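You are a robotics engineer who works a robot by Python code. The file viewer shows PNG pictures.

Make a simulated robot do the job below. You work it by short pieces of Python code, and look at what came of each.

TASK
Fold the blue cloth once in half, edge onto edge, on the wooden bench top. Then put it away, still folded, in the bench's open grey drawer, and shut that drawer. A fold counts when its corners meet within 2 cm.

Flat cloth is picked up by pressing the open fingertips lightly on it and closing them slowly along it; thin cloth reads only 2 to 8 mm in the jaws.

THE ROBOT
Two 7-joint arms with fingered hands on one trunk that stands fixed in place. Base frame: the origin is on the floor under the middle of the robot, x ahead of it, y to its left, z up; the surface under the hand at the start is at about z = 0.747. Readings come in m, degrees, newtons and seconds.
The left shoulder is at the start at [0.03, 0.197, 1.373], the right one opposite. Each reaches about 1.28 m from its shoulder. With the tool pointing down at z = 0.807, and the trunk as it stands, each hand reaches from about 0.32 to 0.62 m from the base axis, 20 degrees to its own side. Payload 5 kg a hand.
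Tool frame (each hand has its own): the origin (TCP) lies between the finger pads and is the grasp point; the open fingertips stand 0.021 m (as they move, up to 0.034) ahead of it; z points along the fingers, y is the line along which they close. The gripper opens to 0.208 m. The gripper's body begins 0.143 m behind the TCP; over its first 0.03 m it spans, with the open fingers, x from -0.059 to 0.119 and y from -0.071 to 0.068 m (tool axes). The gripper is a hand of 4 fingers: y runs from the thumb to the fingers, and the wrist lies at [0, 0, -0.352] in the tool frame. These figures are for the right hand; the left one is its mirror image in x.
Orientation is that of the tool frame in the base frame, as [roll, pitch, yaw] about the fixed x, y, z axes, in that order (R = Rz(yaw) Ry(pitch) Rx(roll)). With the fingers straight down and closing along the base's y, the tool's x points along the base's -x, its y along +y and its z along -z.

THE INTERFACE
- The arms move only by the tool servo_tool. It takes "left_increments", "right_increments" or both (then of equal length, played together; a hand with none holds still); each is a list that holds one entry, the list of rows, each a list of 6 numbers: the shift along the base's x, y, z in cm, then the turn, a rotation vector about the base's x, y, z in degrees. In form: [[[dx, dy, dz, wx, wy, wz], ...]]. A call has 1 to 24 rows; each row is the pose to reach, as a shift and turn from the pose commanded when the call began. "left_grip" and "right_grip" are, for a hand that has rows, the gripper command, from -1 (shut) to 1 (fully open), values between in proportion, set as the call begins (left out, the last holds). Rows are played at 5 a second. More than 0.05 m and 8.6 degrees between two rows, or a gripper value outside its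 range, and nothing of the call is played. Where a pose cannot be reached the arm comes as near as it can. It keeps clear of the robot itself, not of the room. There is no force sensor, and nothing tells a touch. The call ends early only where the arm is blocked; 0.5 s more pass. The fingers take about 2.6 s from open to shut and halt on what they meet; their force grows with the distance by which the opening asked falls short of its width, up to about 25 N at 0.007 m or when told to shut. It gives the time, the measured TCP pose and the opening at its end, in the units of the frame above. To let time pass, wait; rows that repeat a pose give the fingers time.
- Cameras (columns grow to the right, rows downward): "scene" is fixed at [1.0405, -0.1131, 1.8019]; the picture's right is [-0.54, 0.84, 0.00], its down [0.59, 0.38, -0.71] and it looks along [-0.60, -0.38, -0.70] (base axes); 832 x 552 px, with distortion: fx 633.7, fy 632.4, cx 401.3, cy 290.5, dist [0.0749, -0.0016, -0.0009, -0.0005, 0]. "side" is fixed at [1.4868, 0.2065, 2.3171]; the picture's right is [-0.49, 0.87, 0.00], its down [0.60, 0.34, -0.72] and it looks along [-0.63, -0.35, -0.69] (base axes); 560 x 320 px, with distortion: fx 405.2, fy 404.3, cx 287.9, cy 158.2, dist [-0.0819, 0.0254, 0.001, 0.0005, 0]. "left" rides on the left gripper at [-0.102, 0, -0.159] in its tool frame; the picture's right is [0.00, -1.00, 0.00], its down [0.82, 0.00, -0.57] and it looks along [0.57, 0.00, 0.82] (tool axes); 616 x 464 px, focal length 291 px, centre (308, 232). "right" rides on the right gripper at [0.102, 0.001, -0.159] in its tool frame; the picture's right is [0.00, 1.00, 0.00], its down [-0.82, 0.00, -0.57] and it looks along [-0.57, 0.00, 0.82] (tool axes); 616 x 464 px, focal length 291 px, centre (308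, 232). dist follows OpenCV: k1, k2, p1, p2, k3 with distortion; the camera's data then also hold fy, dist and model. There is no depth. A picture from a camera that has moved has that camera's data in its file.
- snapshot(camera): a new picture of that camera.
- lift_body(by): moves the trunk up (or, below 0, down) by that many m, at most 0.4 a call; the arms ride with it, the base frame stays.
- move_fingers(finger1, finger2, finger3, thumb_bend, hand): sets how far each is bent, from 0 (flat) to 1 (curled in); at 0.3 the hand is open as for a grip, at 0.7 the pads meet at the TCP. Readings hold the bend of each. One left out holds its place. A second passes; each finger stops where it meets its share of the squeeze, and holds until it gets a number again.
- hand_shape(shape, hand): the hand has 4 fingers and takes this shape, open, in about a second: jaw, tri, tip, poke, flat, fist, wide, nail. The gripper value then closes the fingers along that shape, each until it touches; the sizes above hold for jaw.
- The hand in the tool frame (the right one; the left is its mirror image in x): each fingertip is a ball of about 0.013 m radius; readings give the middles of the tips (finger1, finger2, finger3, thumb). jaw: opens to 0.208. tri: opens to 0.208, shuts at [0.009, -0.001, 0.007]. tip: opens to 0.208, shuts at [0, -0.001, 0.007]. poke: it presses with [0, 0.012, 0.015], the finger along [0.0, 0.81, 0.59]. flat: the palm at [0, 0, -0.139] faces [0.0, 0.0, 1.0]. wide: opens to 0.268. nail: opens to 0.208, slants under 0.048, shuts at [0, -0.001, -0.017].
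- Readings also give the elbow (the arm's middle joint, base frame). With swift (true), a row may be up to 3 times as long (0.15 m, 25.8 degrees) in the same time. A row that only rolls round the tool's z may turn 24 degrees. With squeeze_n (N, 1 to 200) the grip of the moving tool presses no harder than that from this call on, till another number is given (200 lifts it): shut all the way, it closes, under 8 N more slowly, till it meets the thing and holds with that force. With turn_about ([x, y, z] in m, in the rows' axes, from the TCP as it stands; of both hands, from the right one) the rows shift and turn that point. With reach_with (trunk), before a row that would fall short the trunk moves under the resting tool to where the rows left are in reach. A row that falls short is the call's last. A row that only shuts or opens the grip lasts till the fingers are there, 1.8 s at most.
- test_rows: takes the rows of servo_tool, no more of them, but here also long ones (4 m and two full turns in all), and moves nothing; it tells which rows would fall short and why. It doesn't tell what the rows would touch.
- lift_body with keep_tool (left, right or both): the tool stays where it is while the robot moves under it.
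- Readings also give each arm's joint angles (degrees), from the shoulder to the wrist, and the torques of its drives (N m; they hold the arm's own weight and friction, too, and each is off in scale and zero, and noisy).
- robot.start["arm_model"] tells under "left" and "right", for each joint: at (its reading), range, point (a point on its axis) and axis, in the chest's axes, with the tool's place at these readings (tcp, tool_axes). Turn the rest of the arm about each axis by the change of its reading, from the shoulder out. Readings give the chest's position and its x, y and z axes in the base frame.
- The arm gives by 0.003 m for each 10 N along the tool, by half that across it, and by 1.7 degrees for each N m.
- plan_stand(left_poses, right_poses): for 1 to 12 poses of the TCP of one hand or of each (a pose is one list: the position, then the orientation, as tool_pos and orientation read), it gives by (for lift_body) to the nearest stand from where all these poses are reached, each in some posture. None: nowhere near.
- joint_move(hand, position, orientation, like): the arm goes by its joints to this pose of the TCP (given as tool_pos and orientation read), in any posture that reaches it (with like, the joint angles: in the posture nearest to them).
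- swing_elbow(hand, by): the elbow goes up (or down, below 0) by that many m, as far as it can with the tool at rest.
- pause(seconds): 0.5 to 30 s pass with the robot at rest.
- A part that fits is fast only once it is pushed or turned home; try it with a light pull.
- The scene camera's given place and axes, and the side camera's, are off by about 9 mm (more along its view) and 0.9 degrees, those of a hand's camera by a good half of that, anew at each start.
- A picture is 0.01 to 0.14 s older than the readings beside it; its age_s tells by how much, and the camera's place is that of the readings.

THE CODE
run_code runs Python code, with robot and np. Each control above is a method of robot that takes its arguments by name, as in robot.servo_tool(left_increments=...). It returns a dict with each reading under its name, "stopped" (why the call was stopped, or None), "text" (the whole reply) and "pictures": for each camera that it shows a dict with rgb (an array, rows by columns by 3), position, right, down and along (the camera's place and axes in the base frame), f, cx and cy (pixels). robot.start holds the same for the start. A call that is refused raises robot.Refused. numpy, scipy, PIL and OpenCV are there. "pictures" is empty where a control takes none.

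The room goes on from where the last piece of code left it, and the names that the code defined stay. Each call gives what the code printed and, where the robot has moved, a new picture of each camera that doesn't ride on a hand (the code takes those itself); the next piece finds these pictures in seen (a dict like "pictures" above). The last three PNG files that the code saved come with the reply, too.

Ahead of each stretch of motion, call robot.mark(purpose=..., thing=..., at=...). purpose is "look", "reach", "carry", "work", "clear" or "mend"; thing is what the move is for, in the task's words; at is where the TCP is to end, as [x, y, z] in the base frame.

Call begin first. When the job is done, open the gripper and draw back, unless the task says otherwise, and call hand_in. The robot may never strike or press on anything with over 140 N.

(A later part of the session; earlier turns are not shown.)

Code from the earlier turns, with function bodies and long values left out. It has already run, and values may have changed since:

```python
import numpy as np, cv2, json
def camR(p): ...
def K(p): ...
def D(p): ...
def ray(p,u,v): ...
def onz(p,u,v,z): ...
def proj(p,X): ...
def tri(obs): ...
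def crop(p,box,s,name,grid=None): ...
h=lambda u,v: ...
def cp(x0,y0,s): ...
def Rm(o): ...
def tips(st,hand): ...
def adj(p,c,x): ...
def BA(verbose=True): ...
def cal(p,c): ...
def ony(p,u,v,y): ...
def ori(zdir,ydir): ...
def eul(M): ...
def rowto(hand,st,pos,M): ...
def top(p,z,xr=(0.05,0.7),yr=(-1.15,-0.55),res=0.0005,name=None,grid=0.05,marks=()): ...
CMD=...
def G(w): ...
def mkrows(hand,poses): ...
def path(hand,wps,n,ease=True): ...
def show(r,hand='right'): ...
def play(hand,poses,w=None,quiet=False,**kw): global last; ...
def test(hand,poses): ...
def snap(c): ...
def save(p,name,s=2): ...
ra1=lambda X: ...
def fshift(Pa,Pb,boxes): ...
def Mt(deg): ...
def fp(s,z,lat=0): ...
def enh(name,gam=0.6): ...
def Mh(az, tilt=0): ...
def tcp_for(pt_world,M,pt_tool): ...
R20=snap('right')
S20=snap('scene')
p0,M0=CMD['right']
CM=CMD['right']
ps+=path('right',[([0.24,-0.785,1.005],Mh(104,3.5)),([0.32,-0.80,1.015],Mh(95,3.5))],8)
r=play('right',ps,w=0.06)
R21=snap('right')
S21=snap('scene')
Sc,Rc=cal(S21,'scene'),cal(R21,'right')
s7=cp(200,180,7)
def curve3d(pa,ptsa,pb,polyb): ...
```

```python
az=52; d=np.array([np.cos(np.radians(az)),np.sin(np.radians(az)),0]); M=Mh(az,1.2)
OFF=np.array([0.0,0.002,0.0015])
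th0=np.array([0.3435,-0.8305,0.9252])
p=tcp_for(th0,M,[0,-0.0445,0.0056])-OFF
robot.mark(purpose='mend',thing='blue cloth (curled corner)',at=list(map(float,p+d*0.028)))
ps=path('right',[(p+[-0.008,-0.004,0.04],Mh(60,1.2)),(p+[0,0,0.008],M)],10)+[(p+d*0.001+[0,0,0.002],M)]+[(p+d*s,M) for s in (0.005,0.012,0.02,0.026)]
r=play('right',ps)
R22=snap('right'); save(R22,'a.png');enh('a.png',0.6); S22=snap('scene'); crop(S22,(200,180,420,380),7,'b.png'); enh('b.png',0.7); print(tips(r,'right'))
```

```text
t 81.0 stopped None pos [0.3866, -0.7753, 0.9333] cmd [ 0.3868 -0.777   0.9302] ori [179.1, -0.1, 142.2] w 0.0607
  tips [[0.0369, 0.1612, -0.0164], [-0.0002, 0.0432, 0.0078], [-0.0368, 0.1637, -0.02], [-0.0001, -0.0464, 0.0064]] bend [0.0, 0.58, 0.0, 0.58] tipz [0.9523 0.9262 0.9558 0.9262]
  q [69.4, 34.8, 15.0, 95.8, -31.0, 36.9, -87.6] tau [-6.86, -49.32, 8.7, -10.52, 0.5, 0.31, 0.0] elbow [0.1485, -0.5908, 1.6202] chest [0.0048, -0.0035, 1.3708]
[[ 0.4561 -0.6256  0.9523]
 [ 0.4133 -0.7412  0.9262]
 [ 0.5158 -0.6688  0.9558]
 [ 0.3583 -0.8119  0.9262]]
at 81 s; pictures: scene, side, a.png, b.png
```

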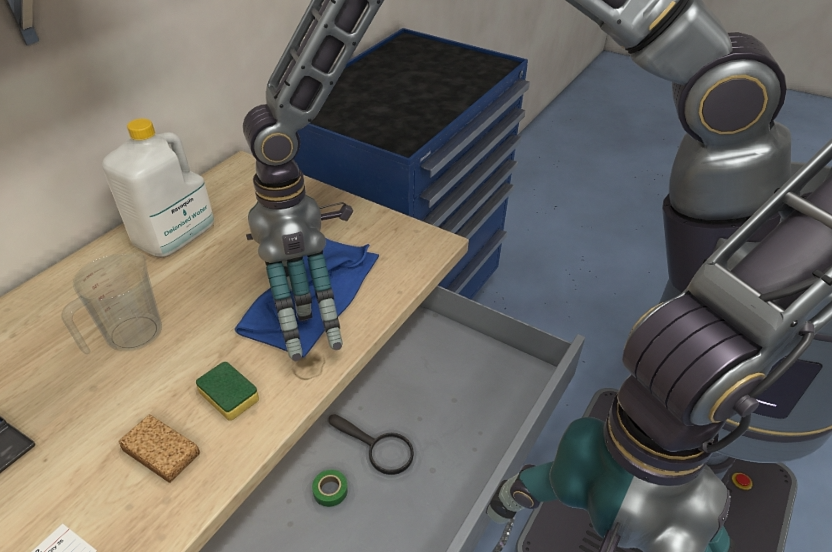

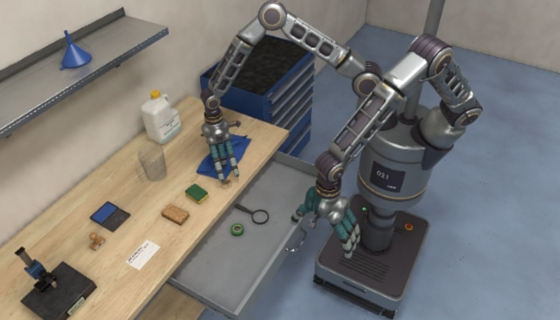

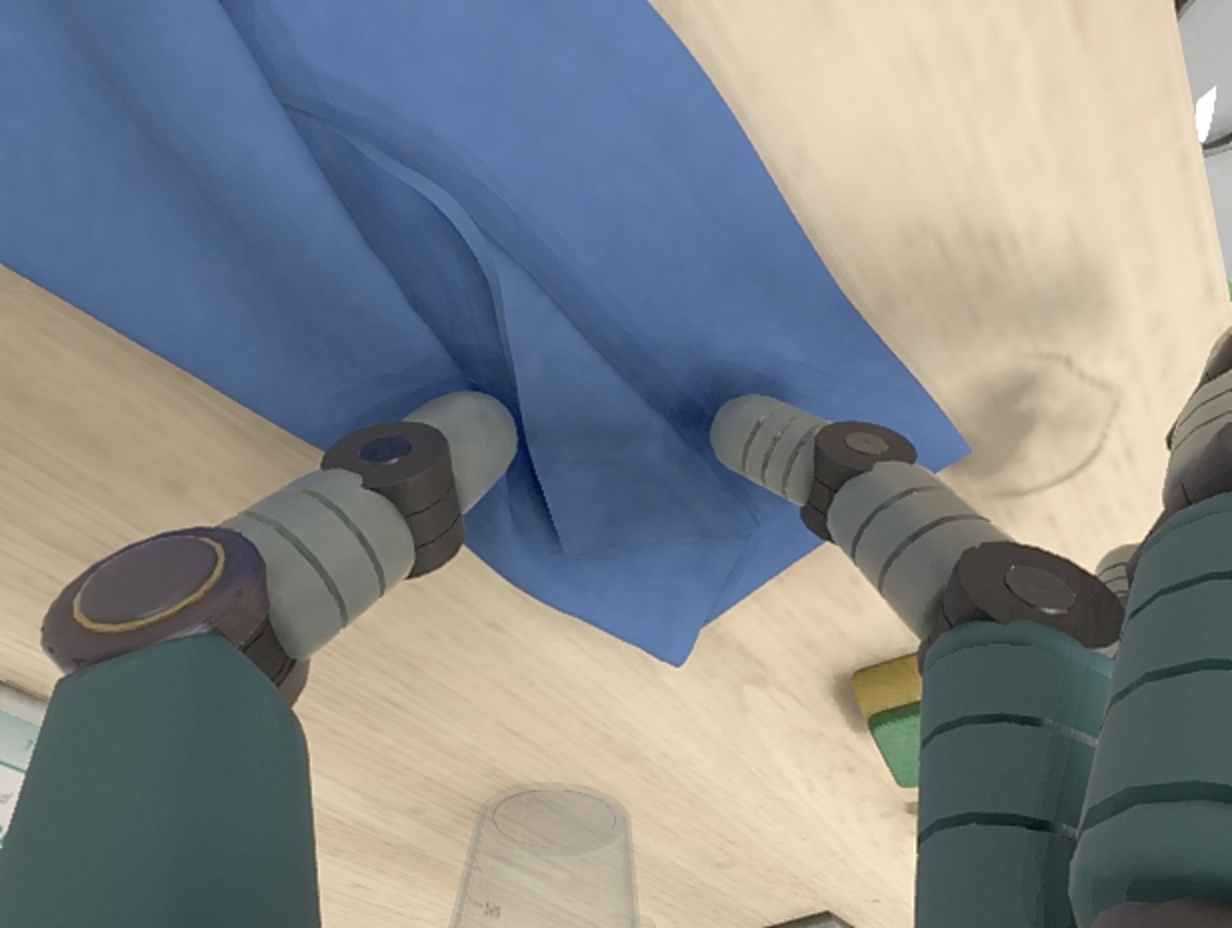

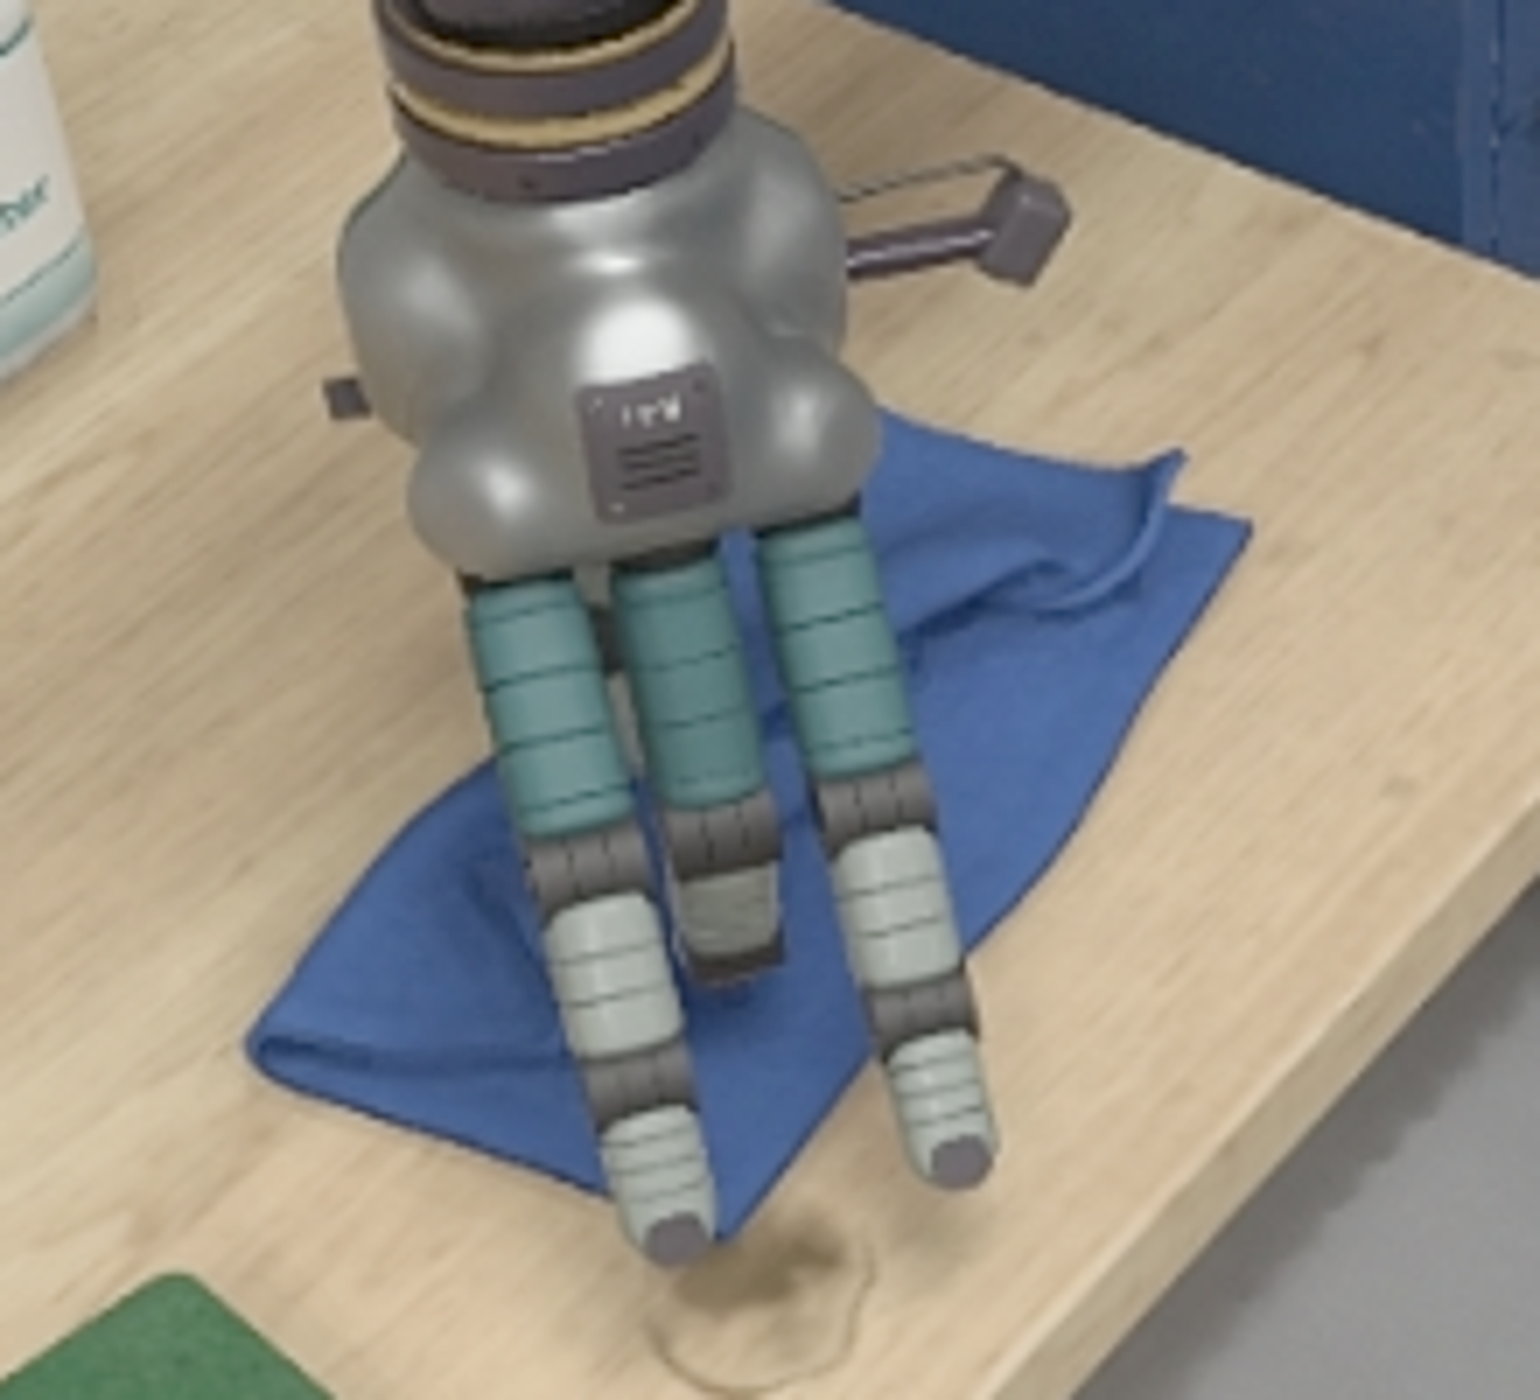

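```python
p0,M0=CMD['right']
r=play('right',[(p0+[0,0,0.0035],M0),(p0+d*0.005+[0,0,0.0038],M0),(p0+d*0.011+[0,0,0.0035],M0),(p0+d*0.016+[0,0,0.0032],M0)])
R23=snap('right'); save(R23,'a.png');enh('a.png',0.6); S23=snap('scene'); crop(S23,(200,180,420,380),7,'b.png'); enh('b.png',0.7); print(tips(r,'right'))
```

```text
t 82.2 stopped None pos [0.3965, -0.7615, 0.9349] cmd [ 0.3967 -0.7644  0.9334] ori [178.7, -0.2, 142.0] w 0.0594
  tips [[0.0369, 0.1612, -0.0164], [-0.0002, 0.0432, 0.0078], [-0.0368, 0.1637, -0.02], [-0.0007, -0.0452, 0.0061]] bend [0.0, 0.58, 0.0, 0.59] tipz [0.9551 0.9281 0.9585 0.9278]
  q [68.1, 34.5, 14.8, 96.7, -31.1, 36.7, -86.2] tau [-6.7, -50.39, 8.88, -10.92, 0.5, 0.17, -0.03] elbow [0.1564, -0.5875, 1.6237] chest [0.0049, -0.0037, 1.3708]
[[ 0.4665 -0.6121  0.9551]
 [ 0.4233 -0.7274  0.9281]
 [ 0.526  -0.6556  0.9585]
 [ 0.3693 -0.7974  0.9278]]
at 82 s; pictures: scene, side, a.png, b.png
```

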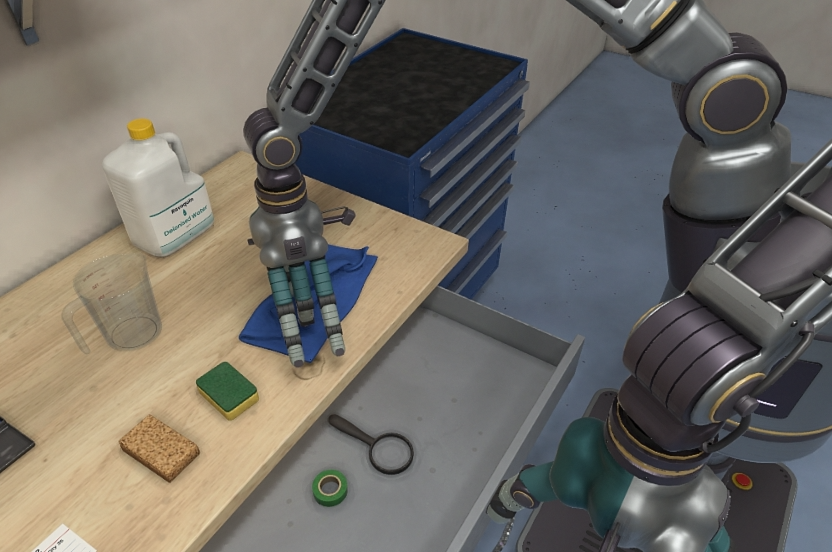

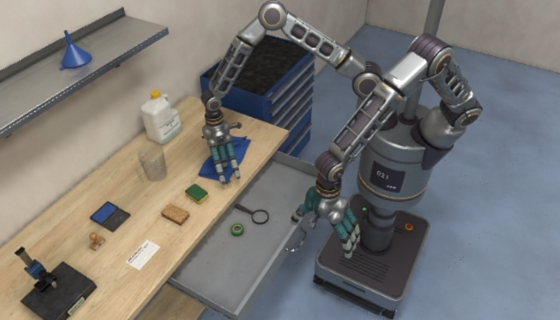

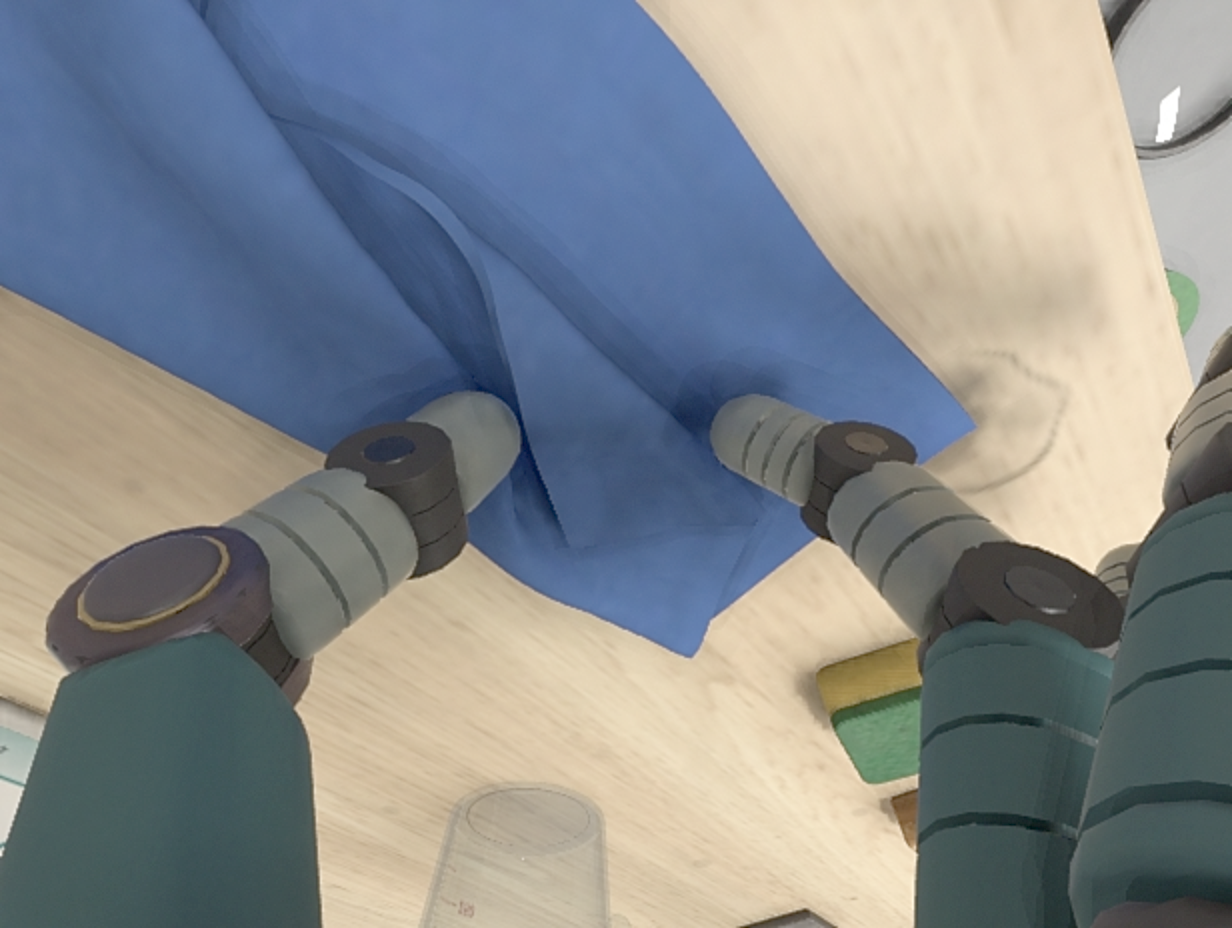

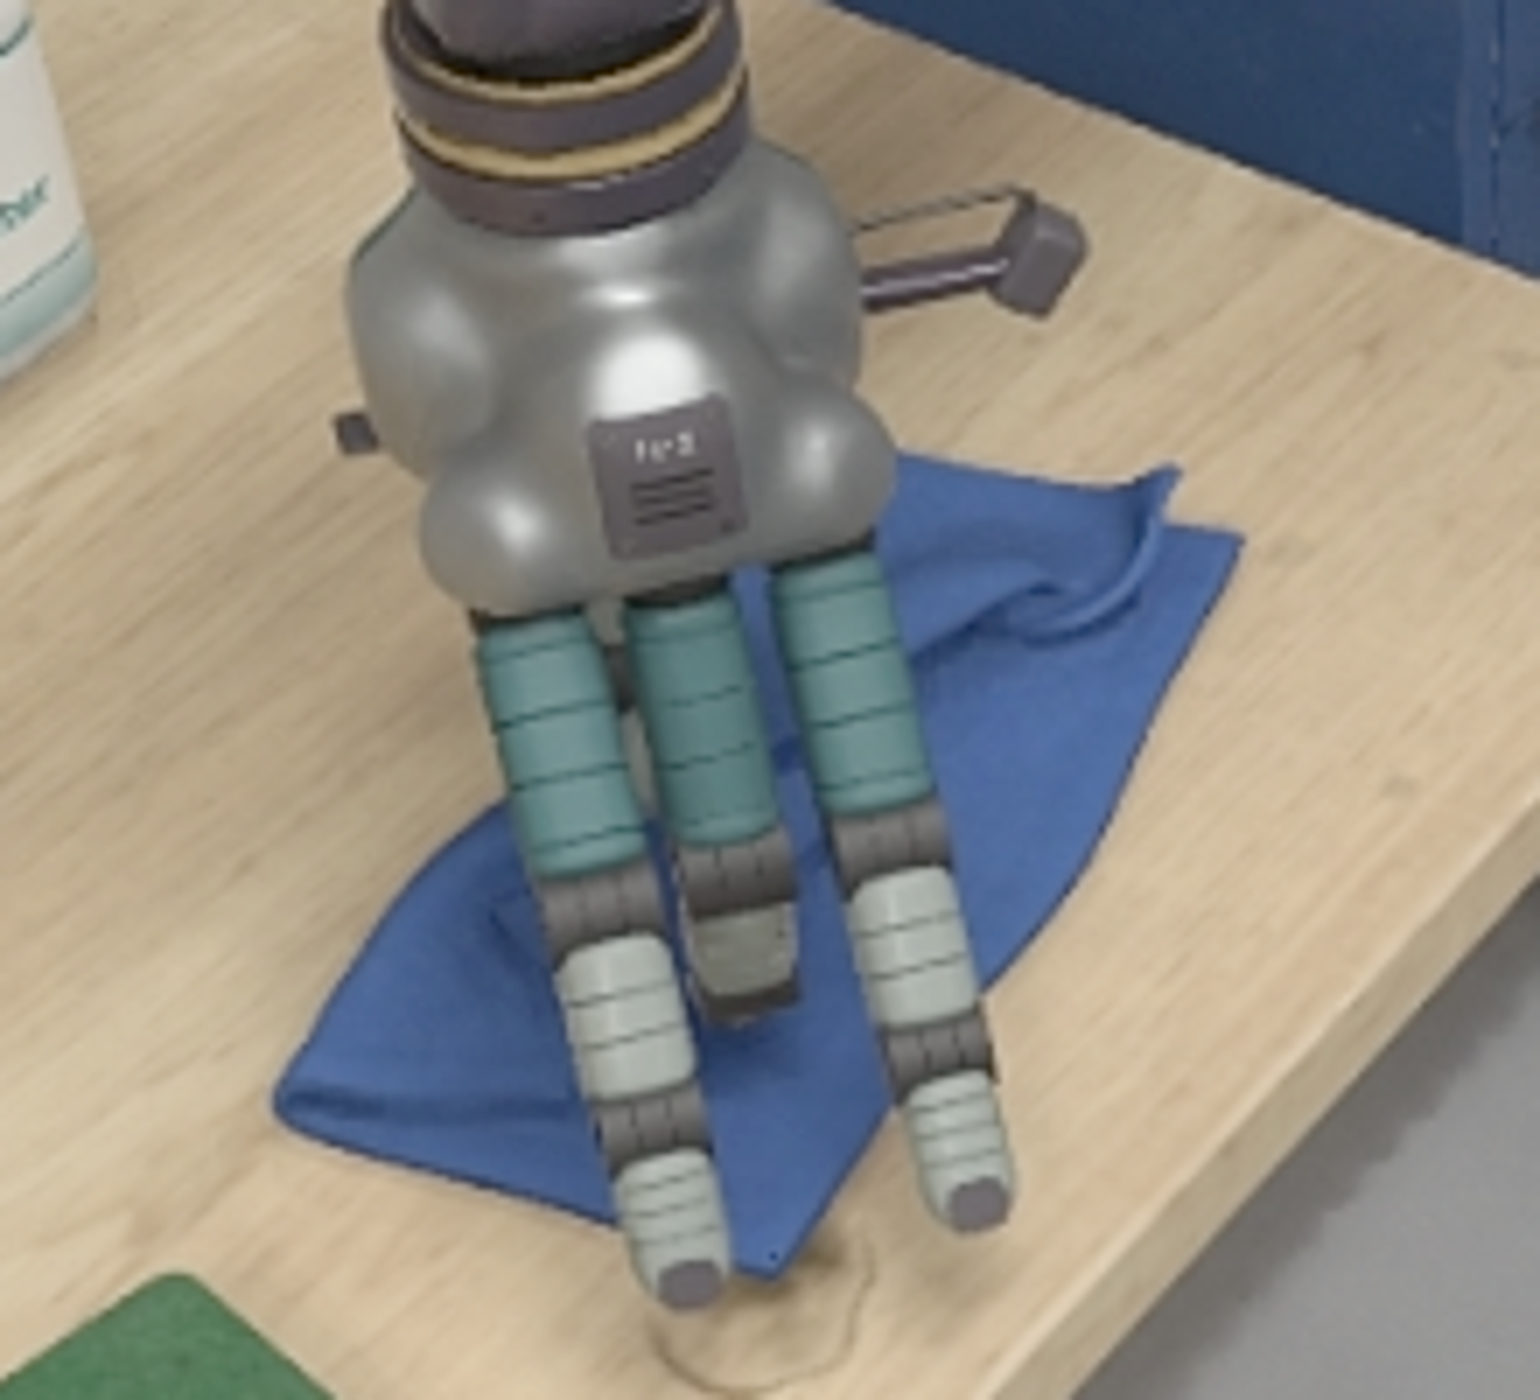

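```python
p0,M0=CMD['right']
r=play('right',[(p0-d*0.007,M0),(p0-d*0.014,M0),(p0-d*0.019,M0)],w=0.022)
R24=snap('right'); crop(R24,(180,60,460,360),5,'a.png');enh('a.png',0.55); S24=snap('scene'); crop(S24,(200,180,420,380),7,'b.png'); enh('b.png',0.7); print(tips(r,'right'))
```

```text
t 83.3 stopped None pos [0.3854, -0.7786, 0.935] cmd [ 0.385  -0.7794  0.9334] ori [178.6, -0.2, 142.2] w 0.0229
  tips [[0.0374, 0.1478, -0.0062], [0.0007, 0.0113, 0.0029], [-0.0375, 0.1533, -0.0119], [0.0002, -0.021, 0.0024]] bend [0.09, 0.71, 0.07, 0.66] tipz [0.9449 0.9324 0.9505 0.9321]
  q [70.1, 34.9, 15.5, 95.3, -30.2, 37.5, -88.8] tau [-7.41, -51.29, 9.13, -11.04, 0.37, 0.07, 0.02] elbow [0.1434, -0.5898, 1.6208] chest [0.0047, -0.0038, 1.3708]
[[ 0.4463 -0.6391  0.9449]
 [ 0.3918 -0.7692  0.9324]
 [ 0.5088 -0.6808  0.9505]
 [ 0.3724 -0.795   0.9321]]
at 84 s; pictures: scene, side, a.png, b.png
```

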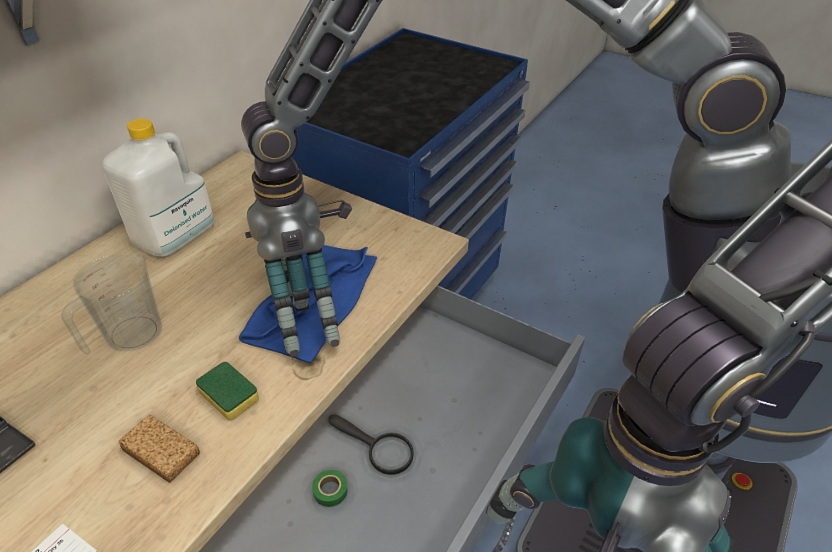

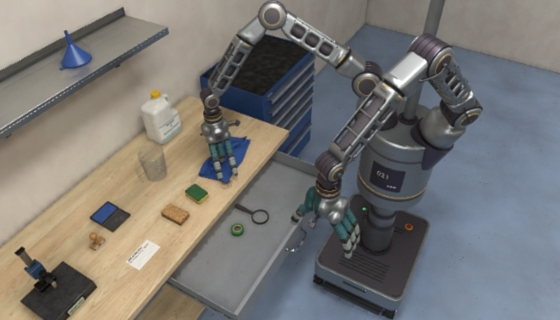

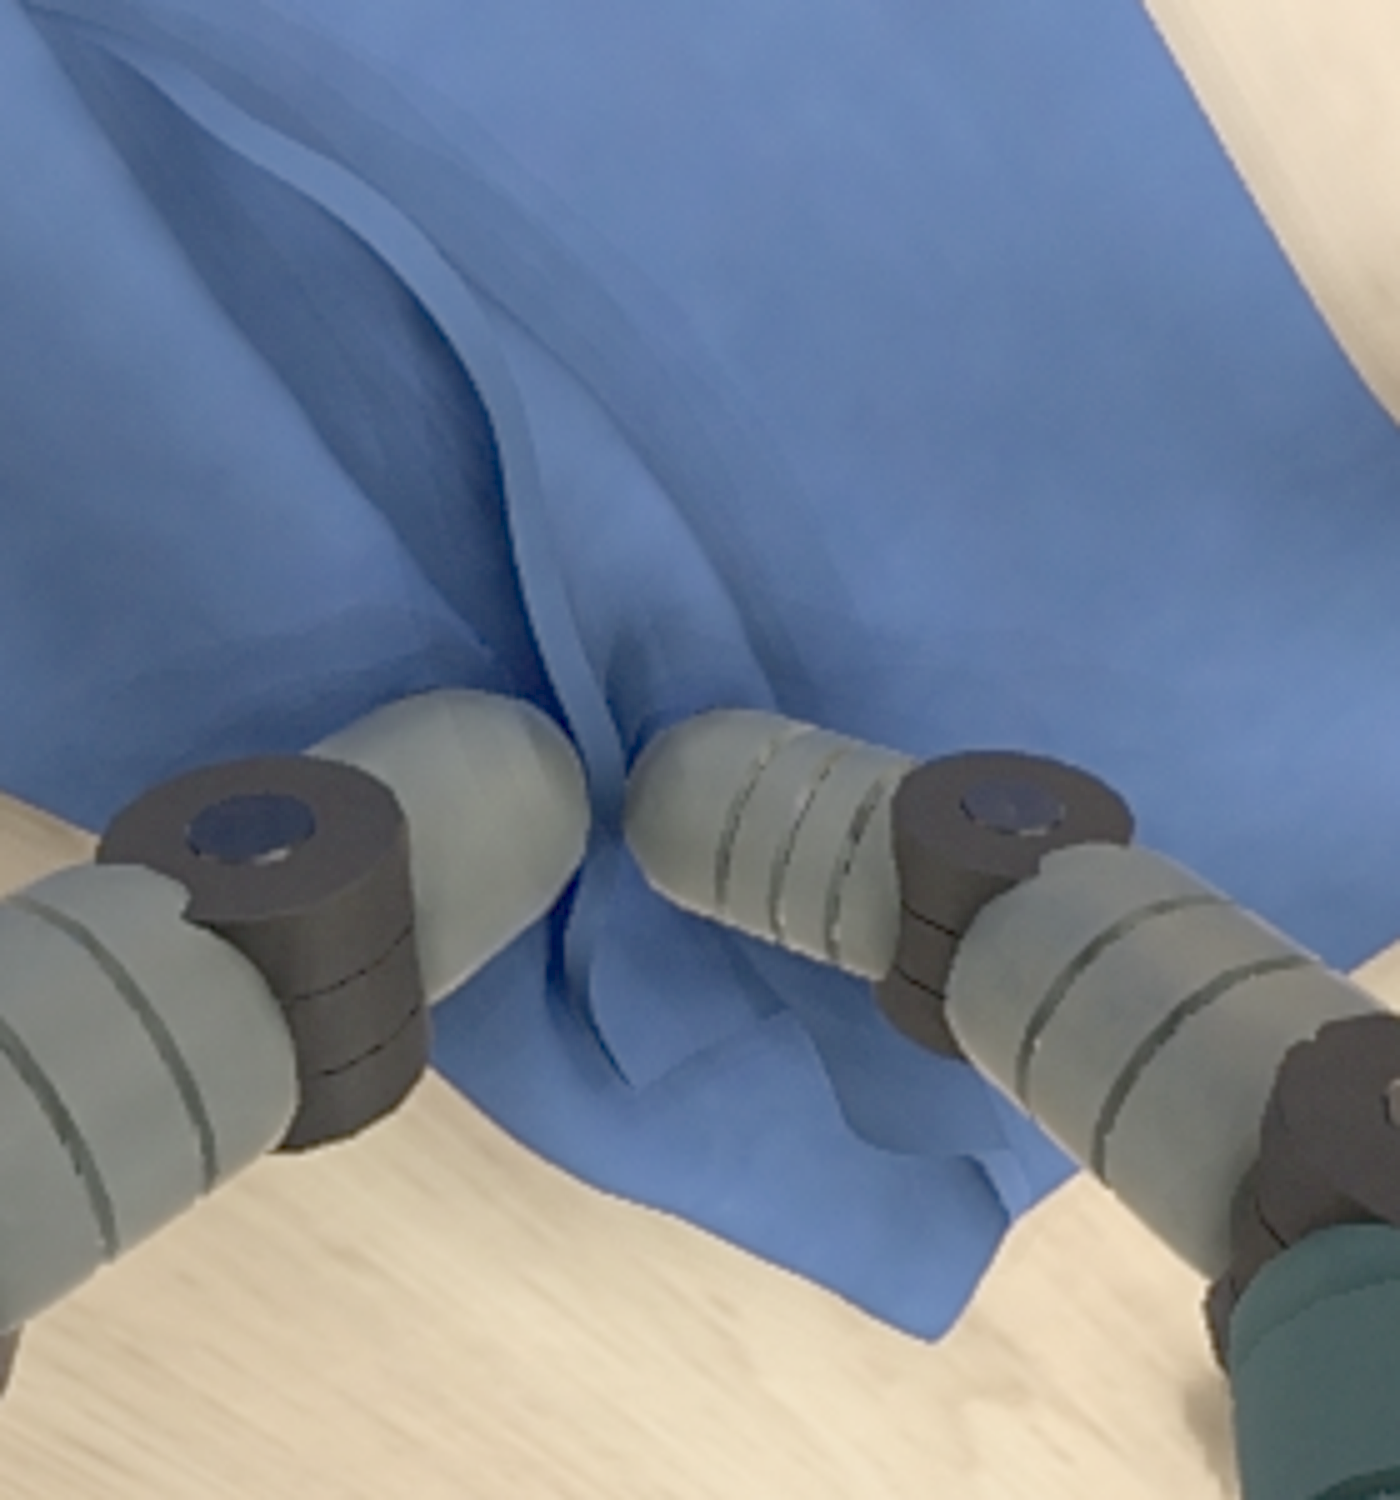

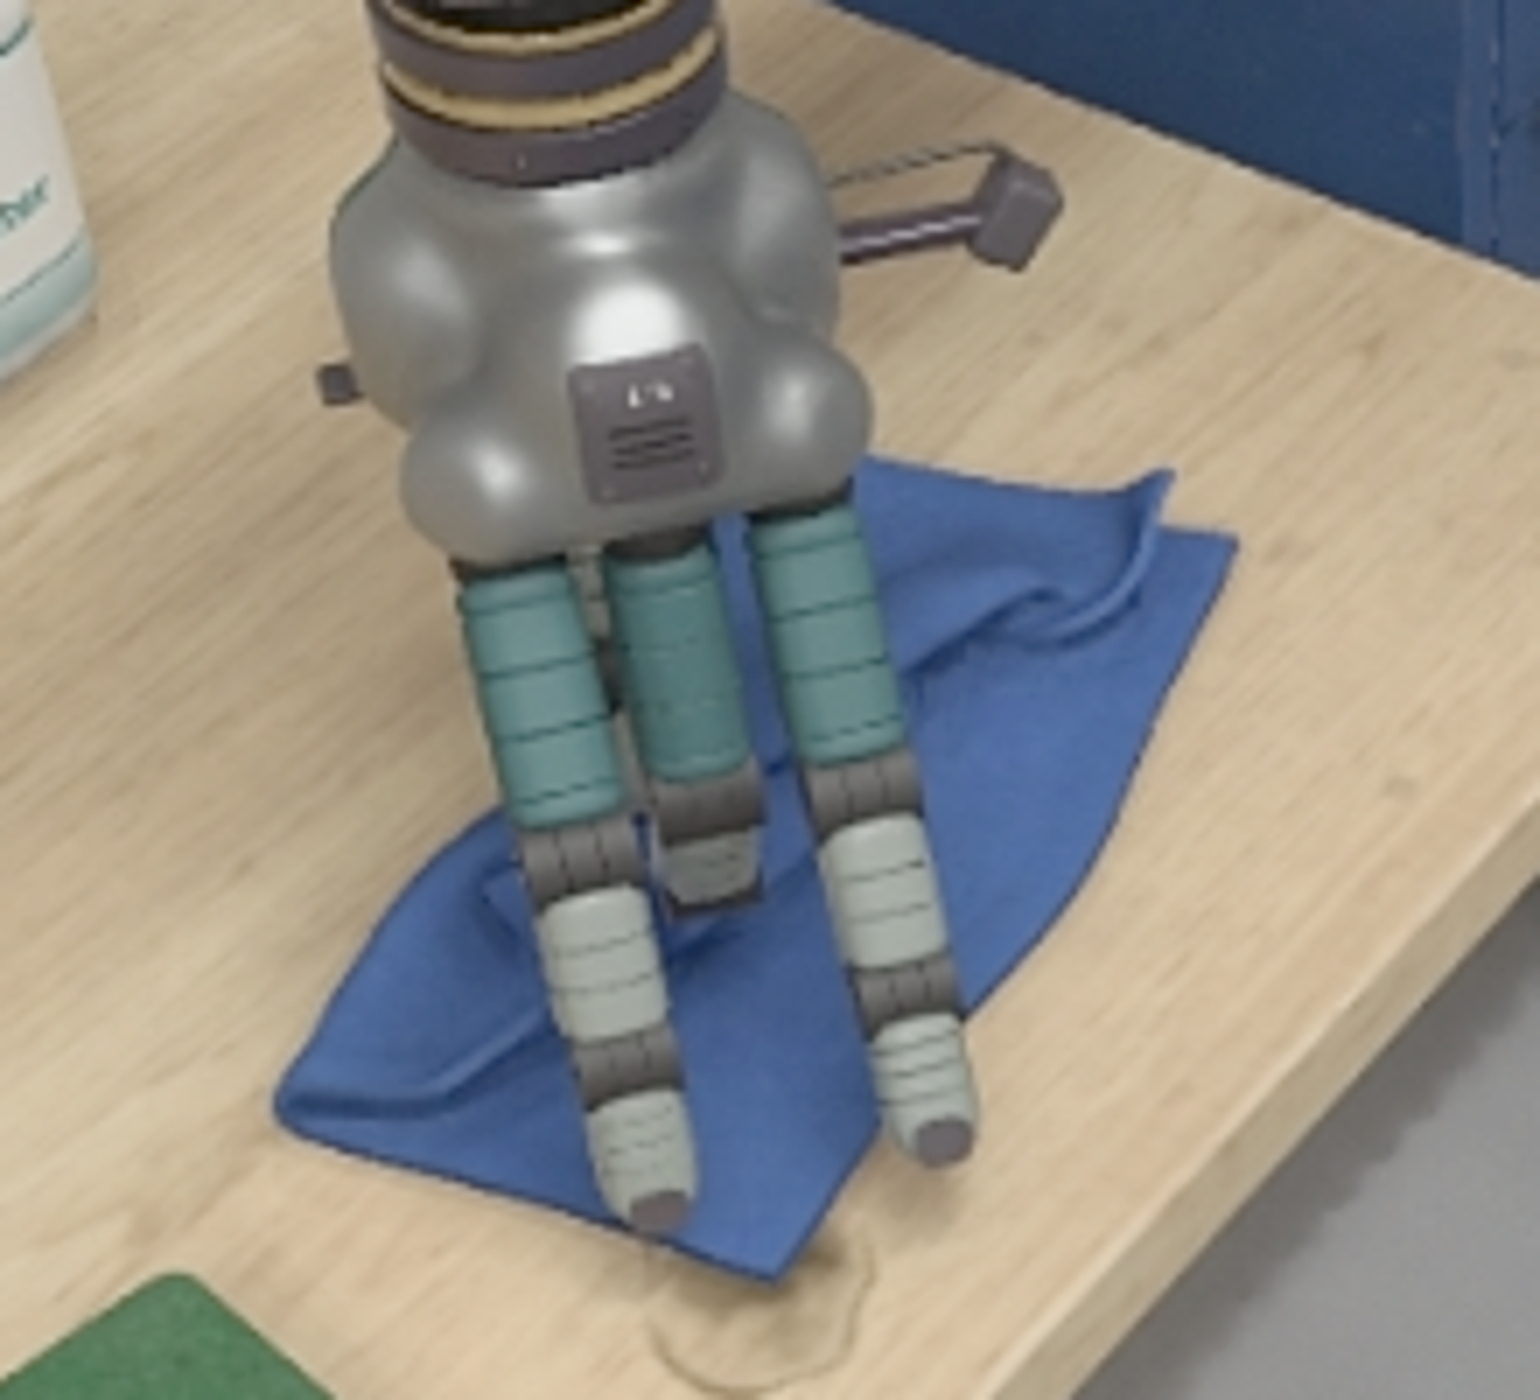

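```python
p0,M0=CMD['right']
r=play('right',[(p0-[0,0,0.002],M0)]*3,w=0.0)
R25=snap('right'); crop(R25,(180,60,460,360),5,'c.png');enh('c.png',0.55)
p0,M0=CMD['right']
r=play('right',path('right',[(p0+[0.008,0.008,0.03],M0)],4))
R26=snap('right'); save(R26,'a.png');enh('a.png',0.6); S26=snap('scene'); crop(S26,(200,180,420,380),7,'b.png'); enh('b.png',0.7); print(tips(r,'right'))
```

```text
t 85.3 stopped None pos [0.3846, -0.7776, 0.9332] cmd [ 0.385  -0.7794  0.9314] ori [178.7, -0.2, 142.2] w 0.0103
  tips [[0.0367, 0.1366, 0.0011], [-0.0004, 0.0105, 0.0048], [-0.037, 0.1278, 0.0046], [0.0002, -0.0163, 0.0044]] bend [0.17, 0.71, 0.23, 0.68] tipz [0.9353 0.9286 0.9314 0.9284]
  q [70.0, 35.0, 15.4, 95.3, -30.3, 37.3, -88.7] tau [-6.72, -50.35, 9.3, -11.32, 0.48, 0.27, 0.01] elbow [0.1458, -0.5917, 1.6218] chest [0.0047, -0.0037, 1.3708]
t 86.5 stopped None pos [0.3924, -0.7697, 0.9622] cmd [ 0.393  -0.7714  0.9614] ori [178.7, -0.1, 142.2] w 0.0086
  tips [[0.0364, 0.1231, 0.0058], [-0.0007, 0.0122, 0.0057], [-0.0373, 0.1246, 0.0062], [0.0002, -0.0163, 0.0044]] bend [0.25, 0.71, 0.25, 0.68] tipz [0.9593 0.9568 0.9588 0.9574]
  q [69.3, 32.2, 16.0, 96.6, -29.4, 38.9, -88.2] tau [-7.21, -49.78, 8.69, -12.69, 0.46, 0.36, 0.01] elbow [0.1422, -0.5779, 1.6387] chest [0.0048, -0.0036, 1.3708]
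[[ 0.4391 -0.65    0.9593]
 [ 0.4005 -0.7604  0.9568]
 [ 0.4983 -0.694   0.9588]
 [ 0.3823 -0.7824  0.9574]]
at 88 s; pictures: scene, side, c.png, a.png, b.png
```

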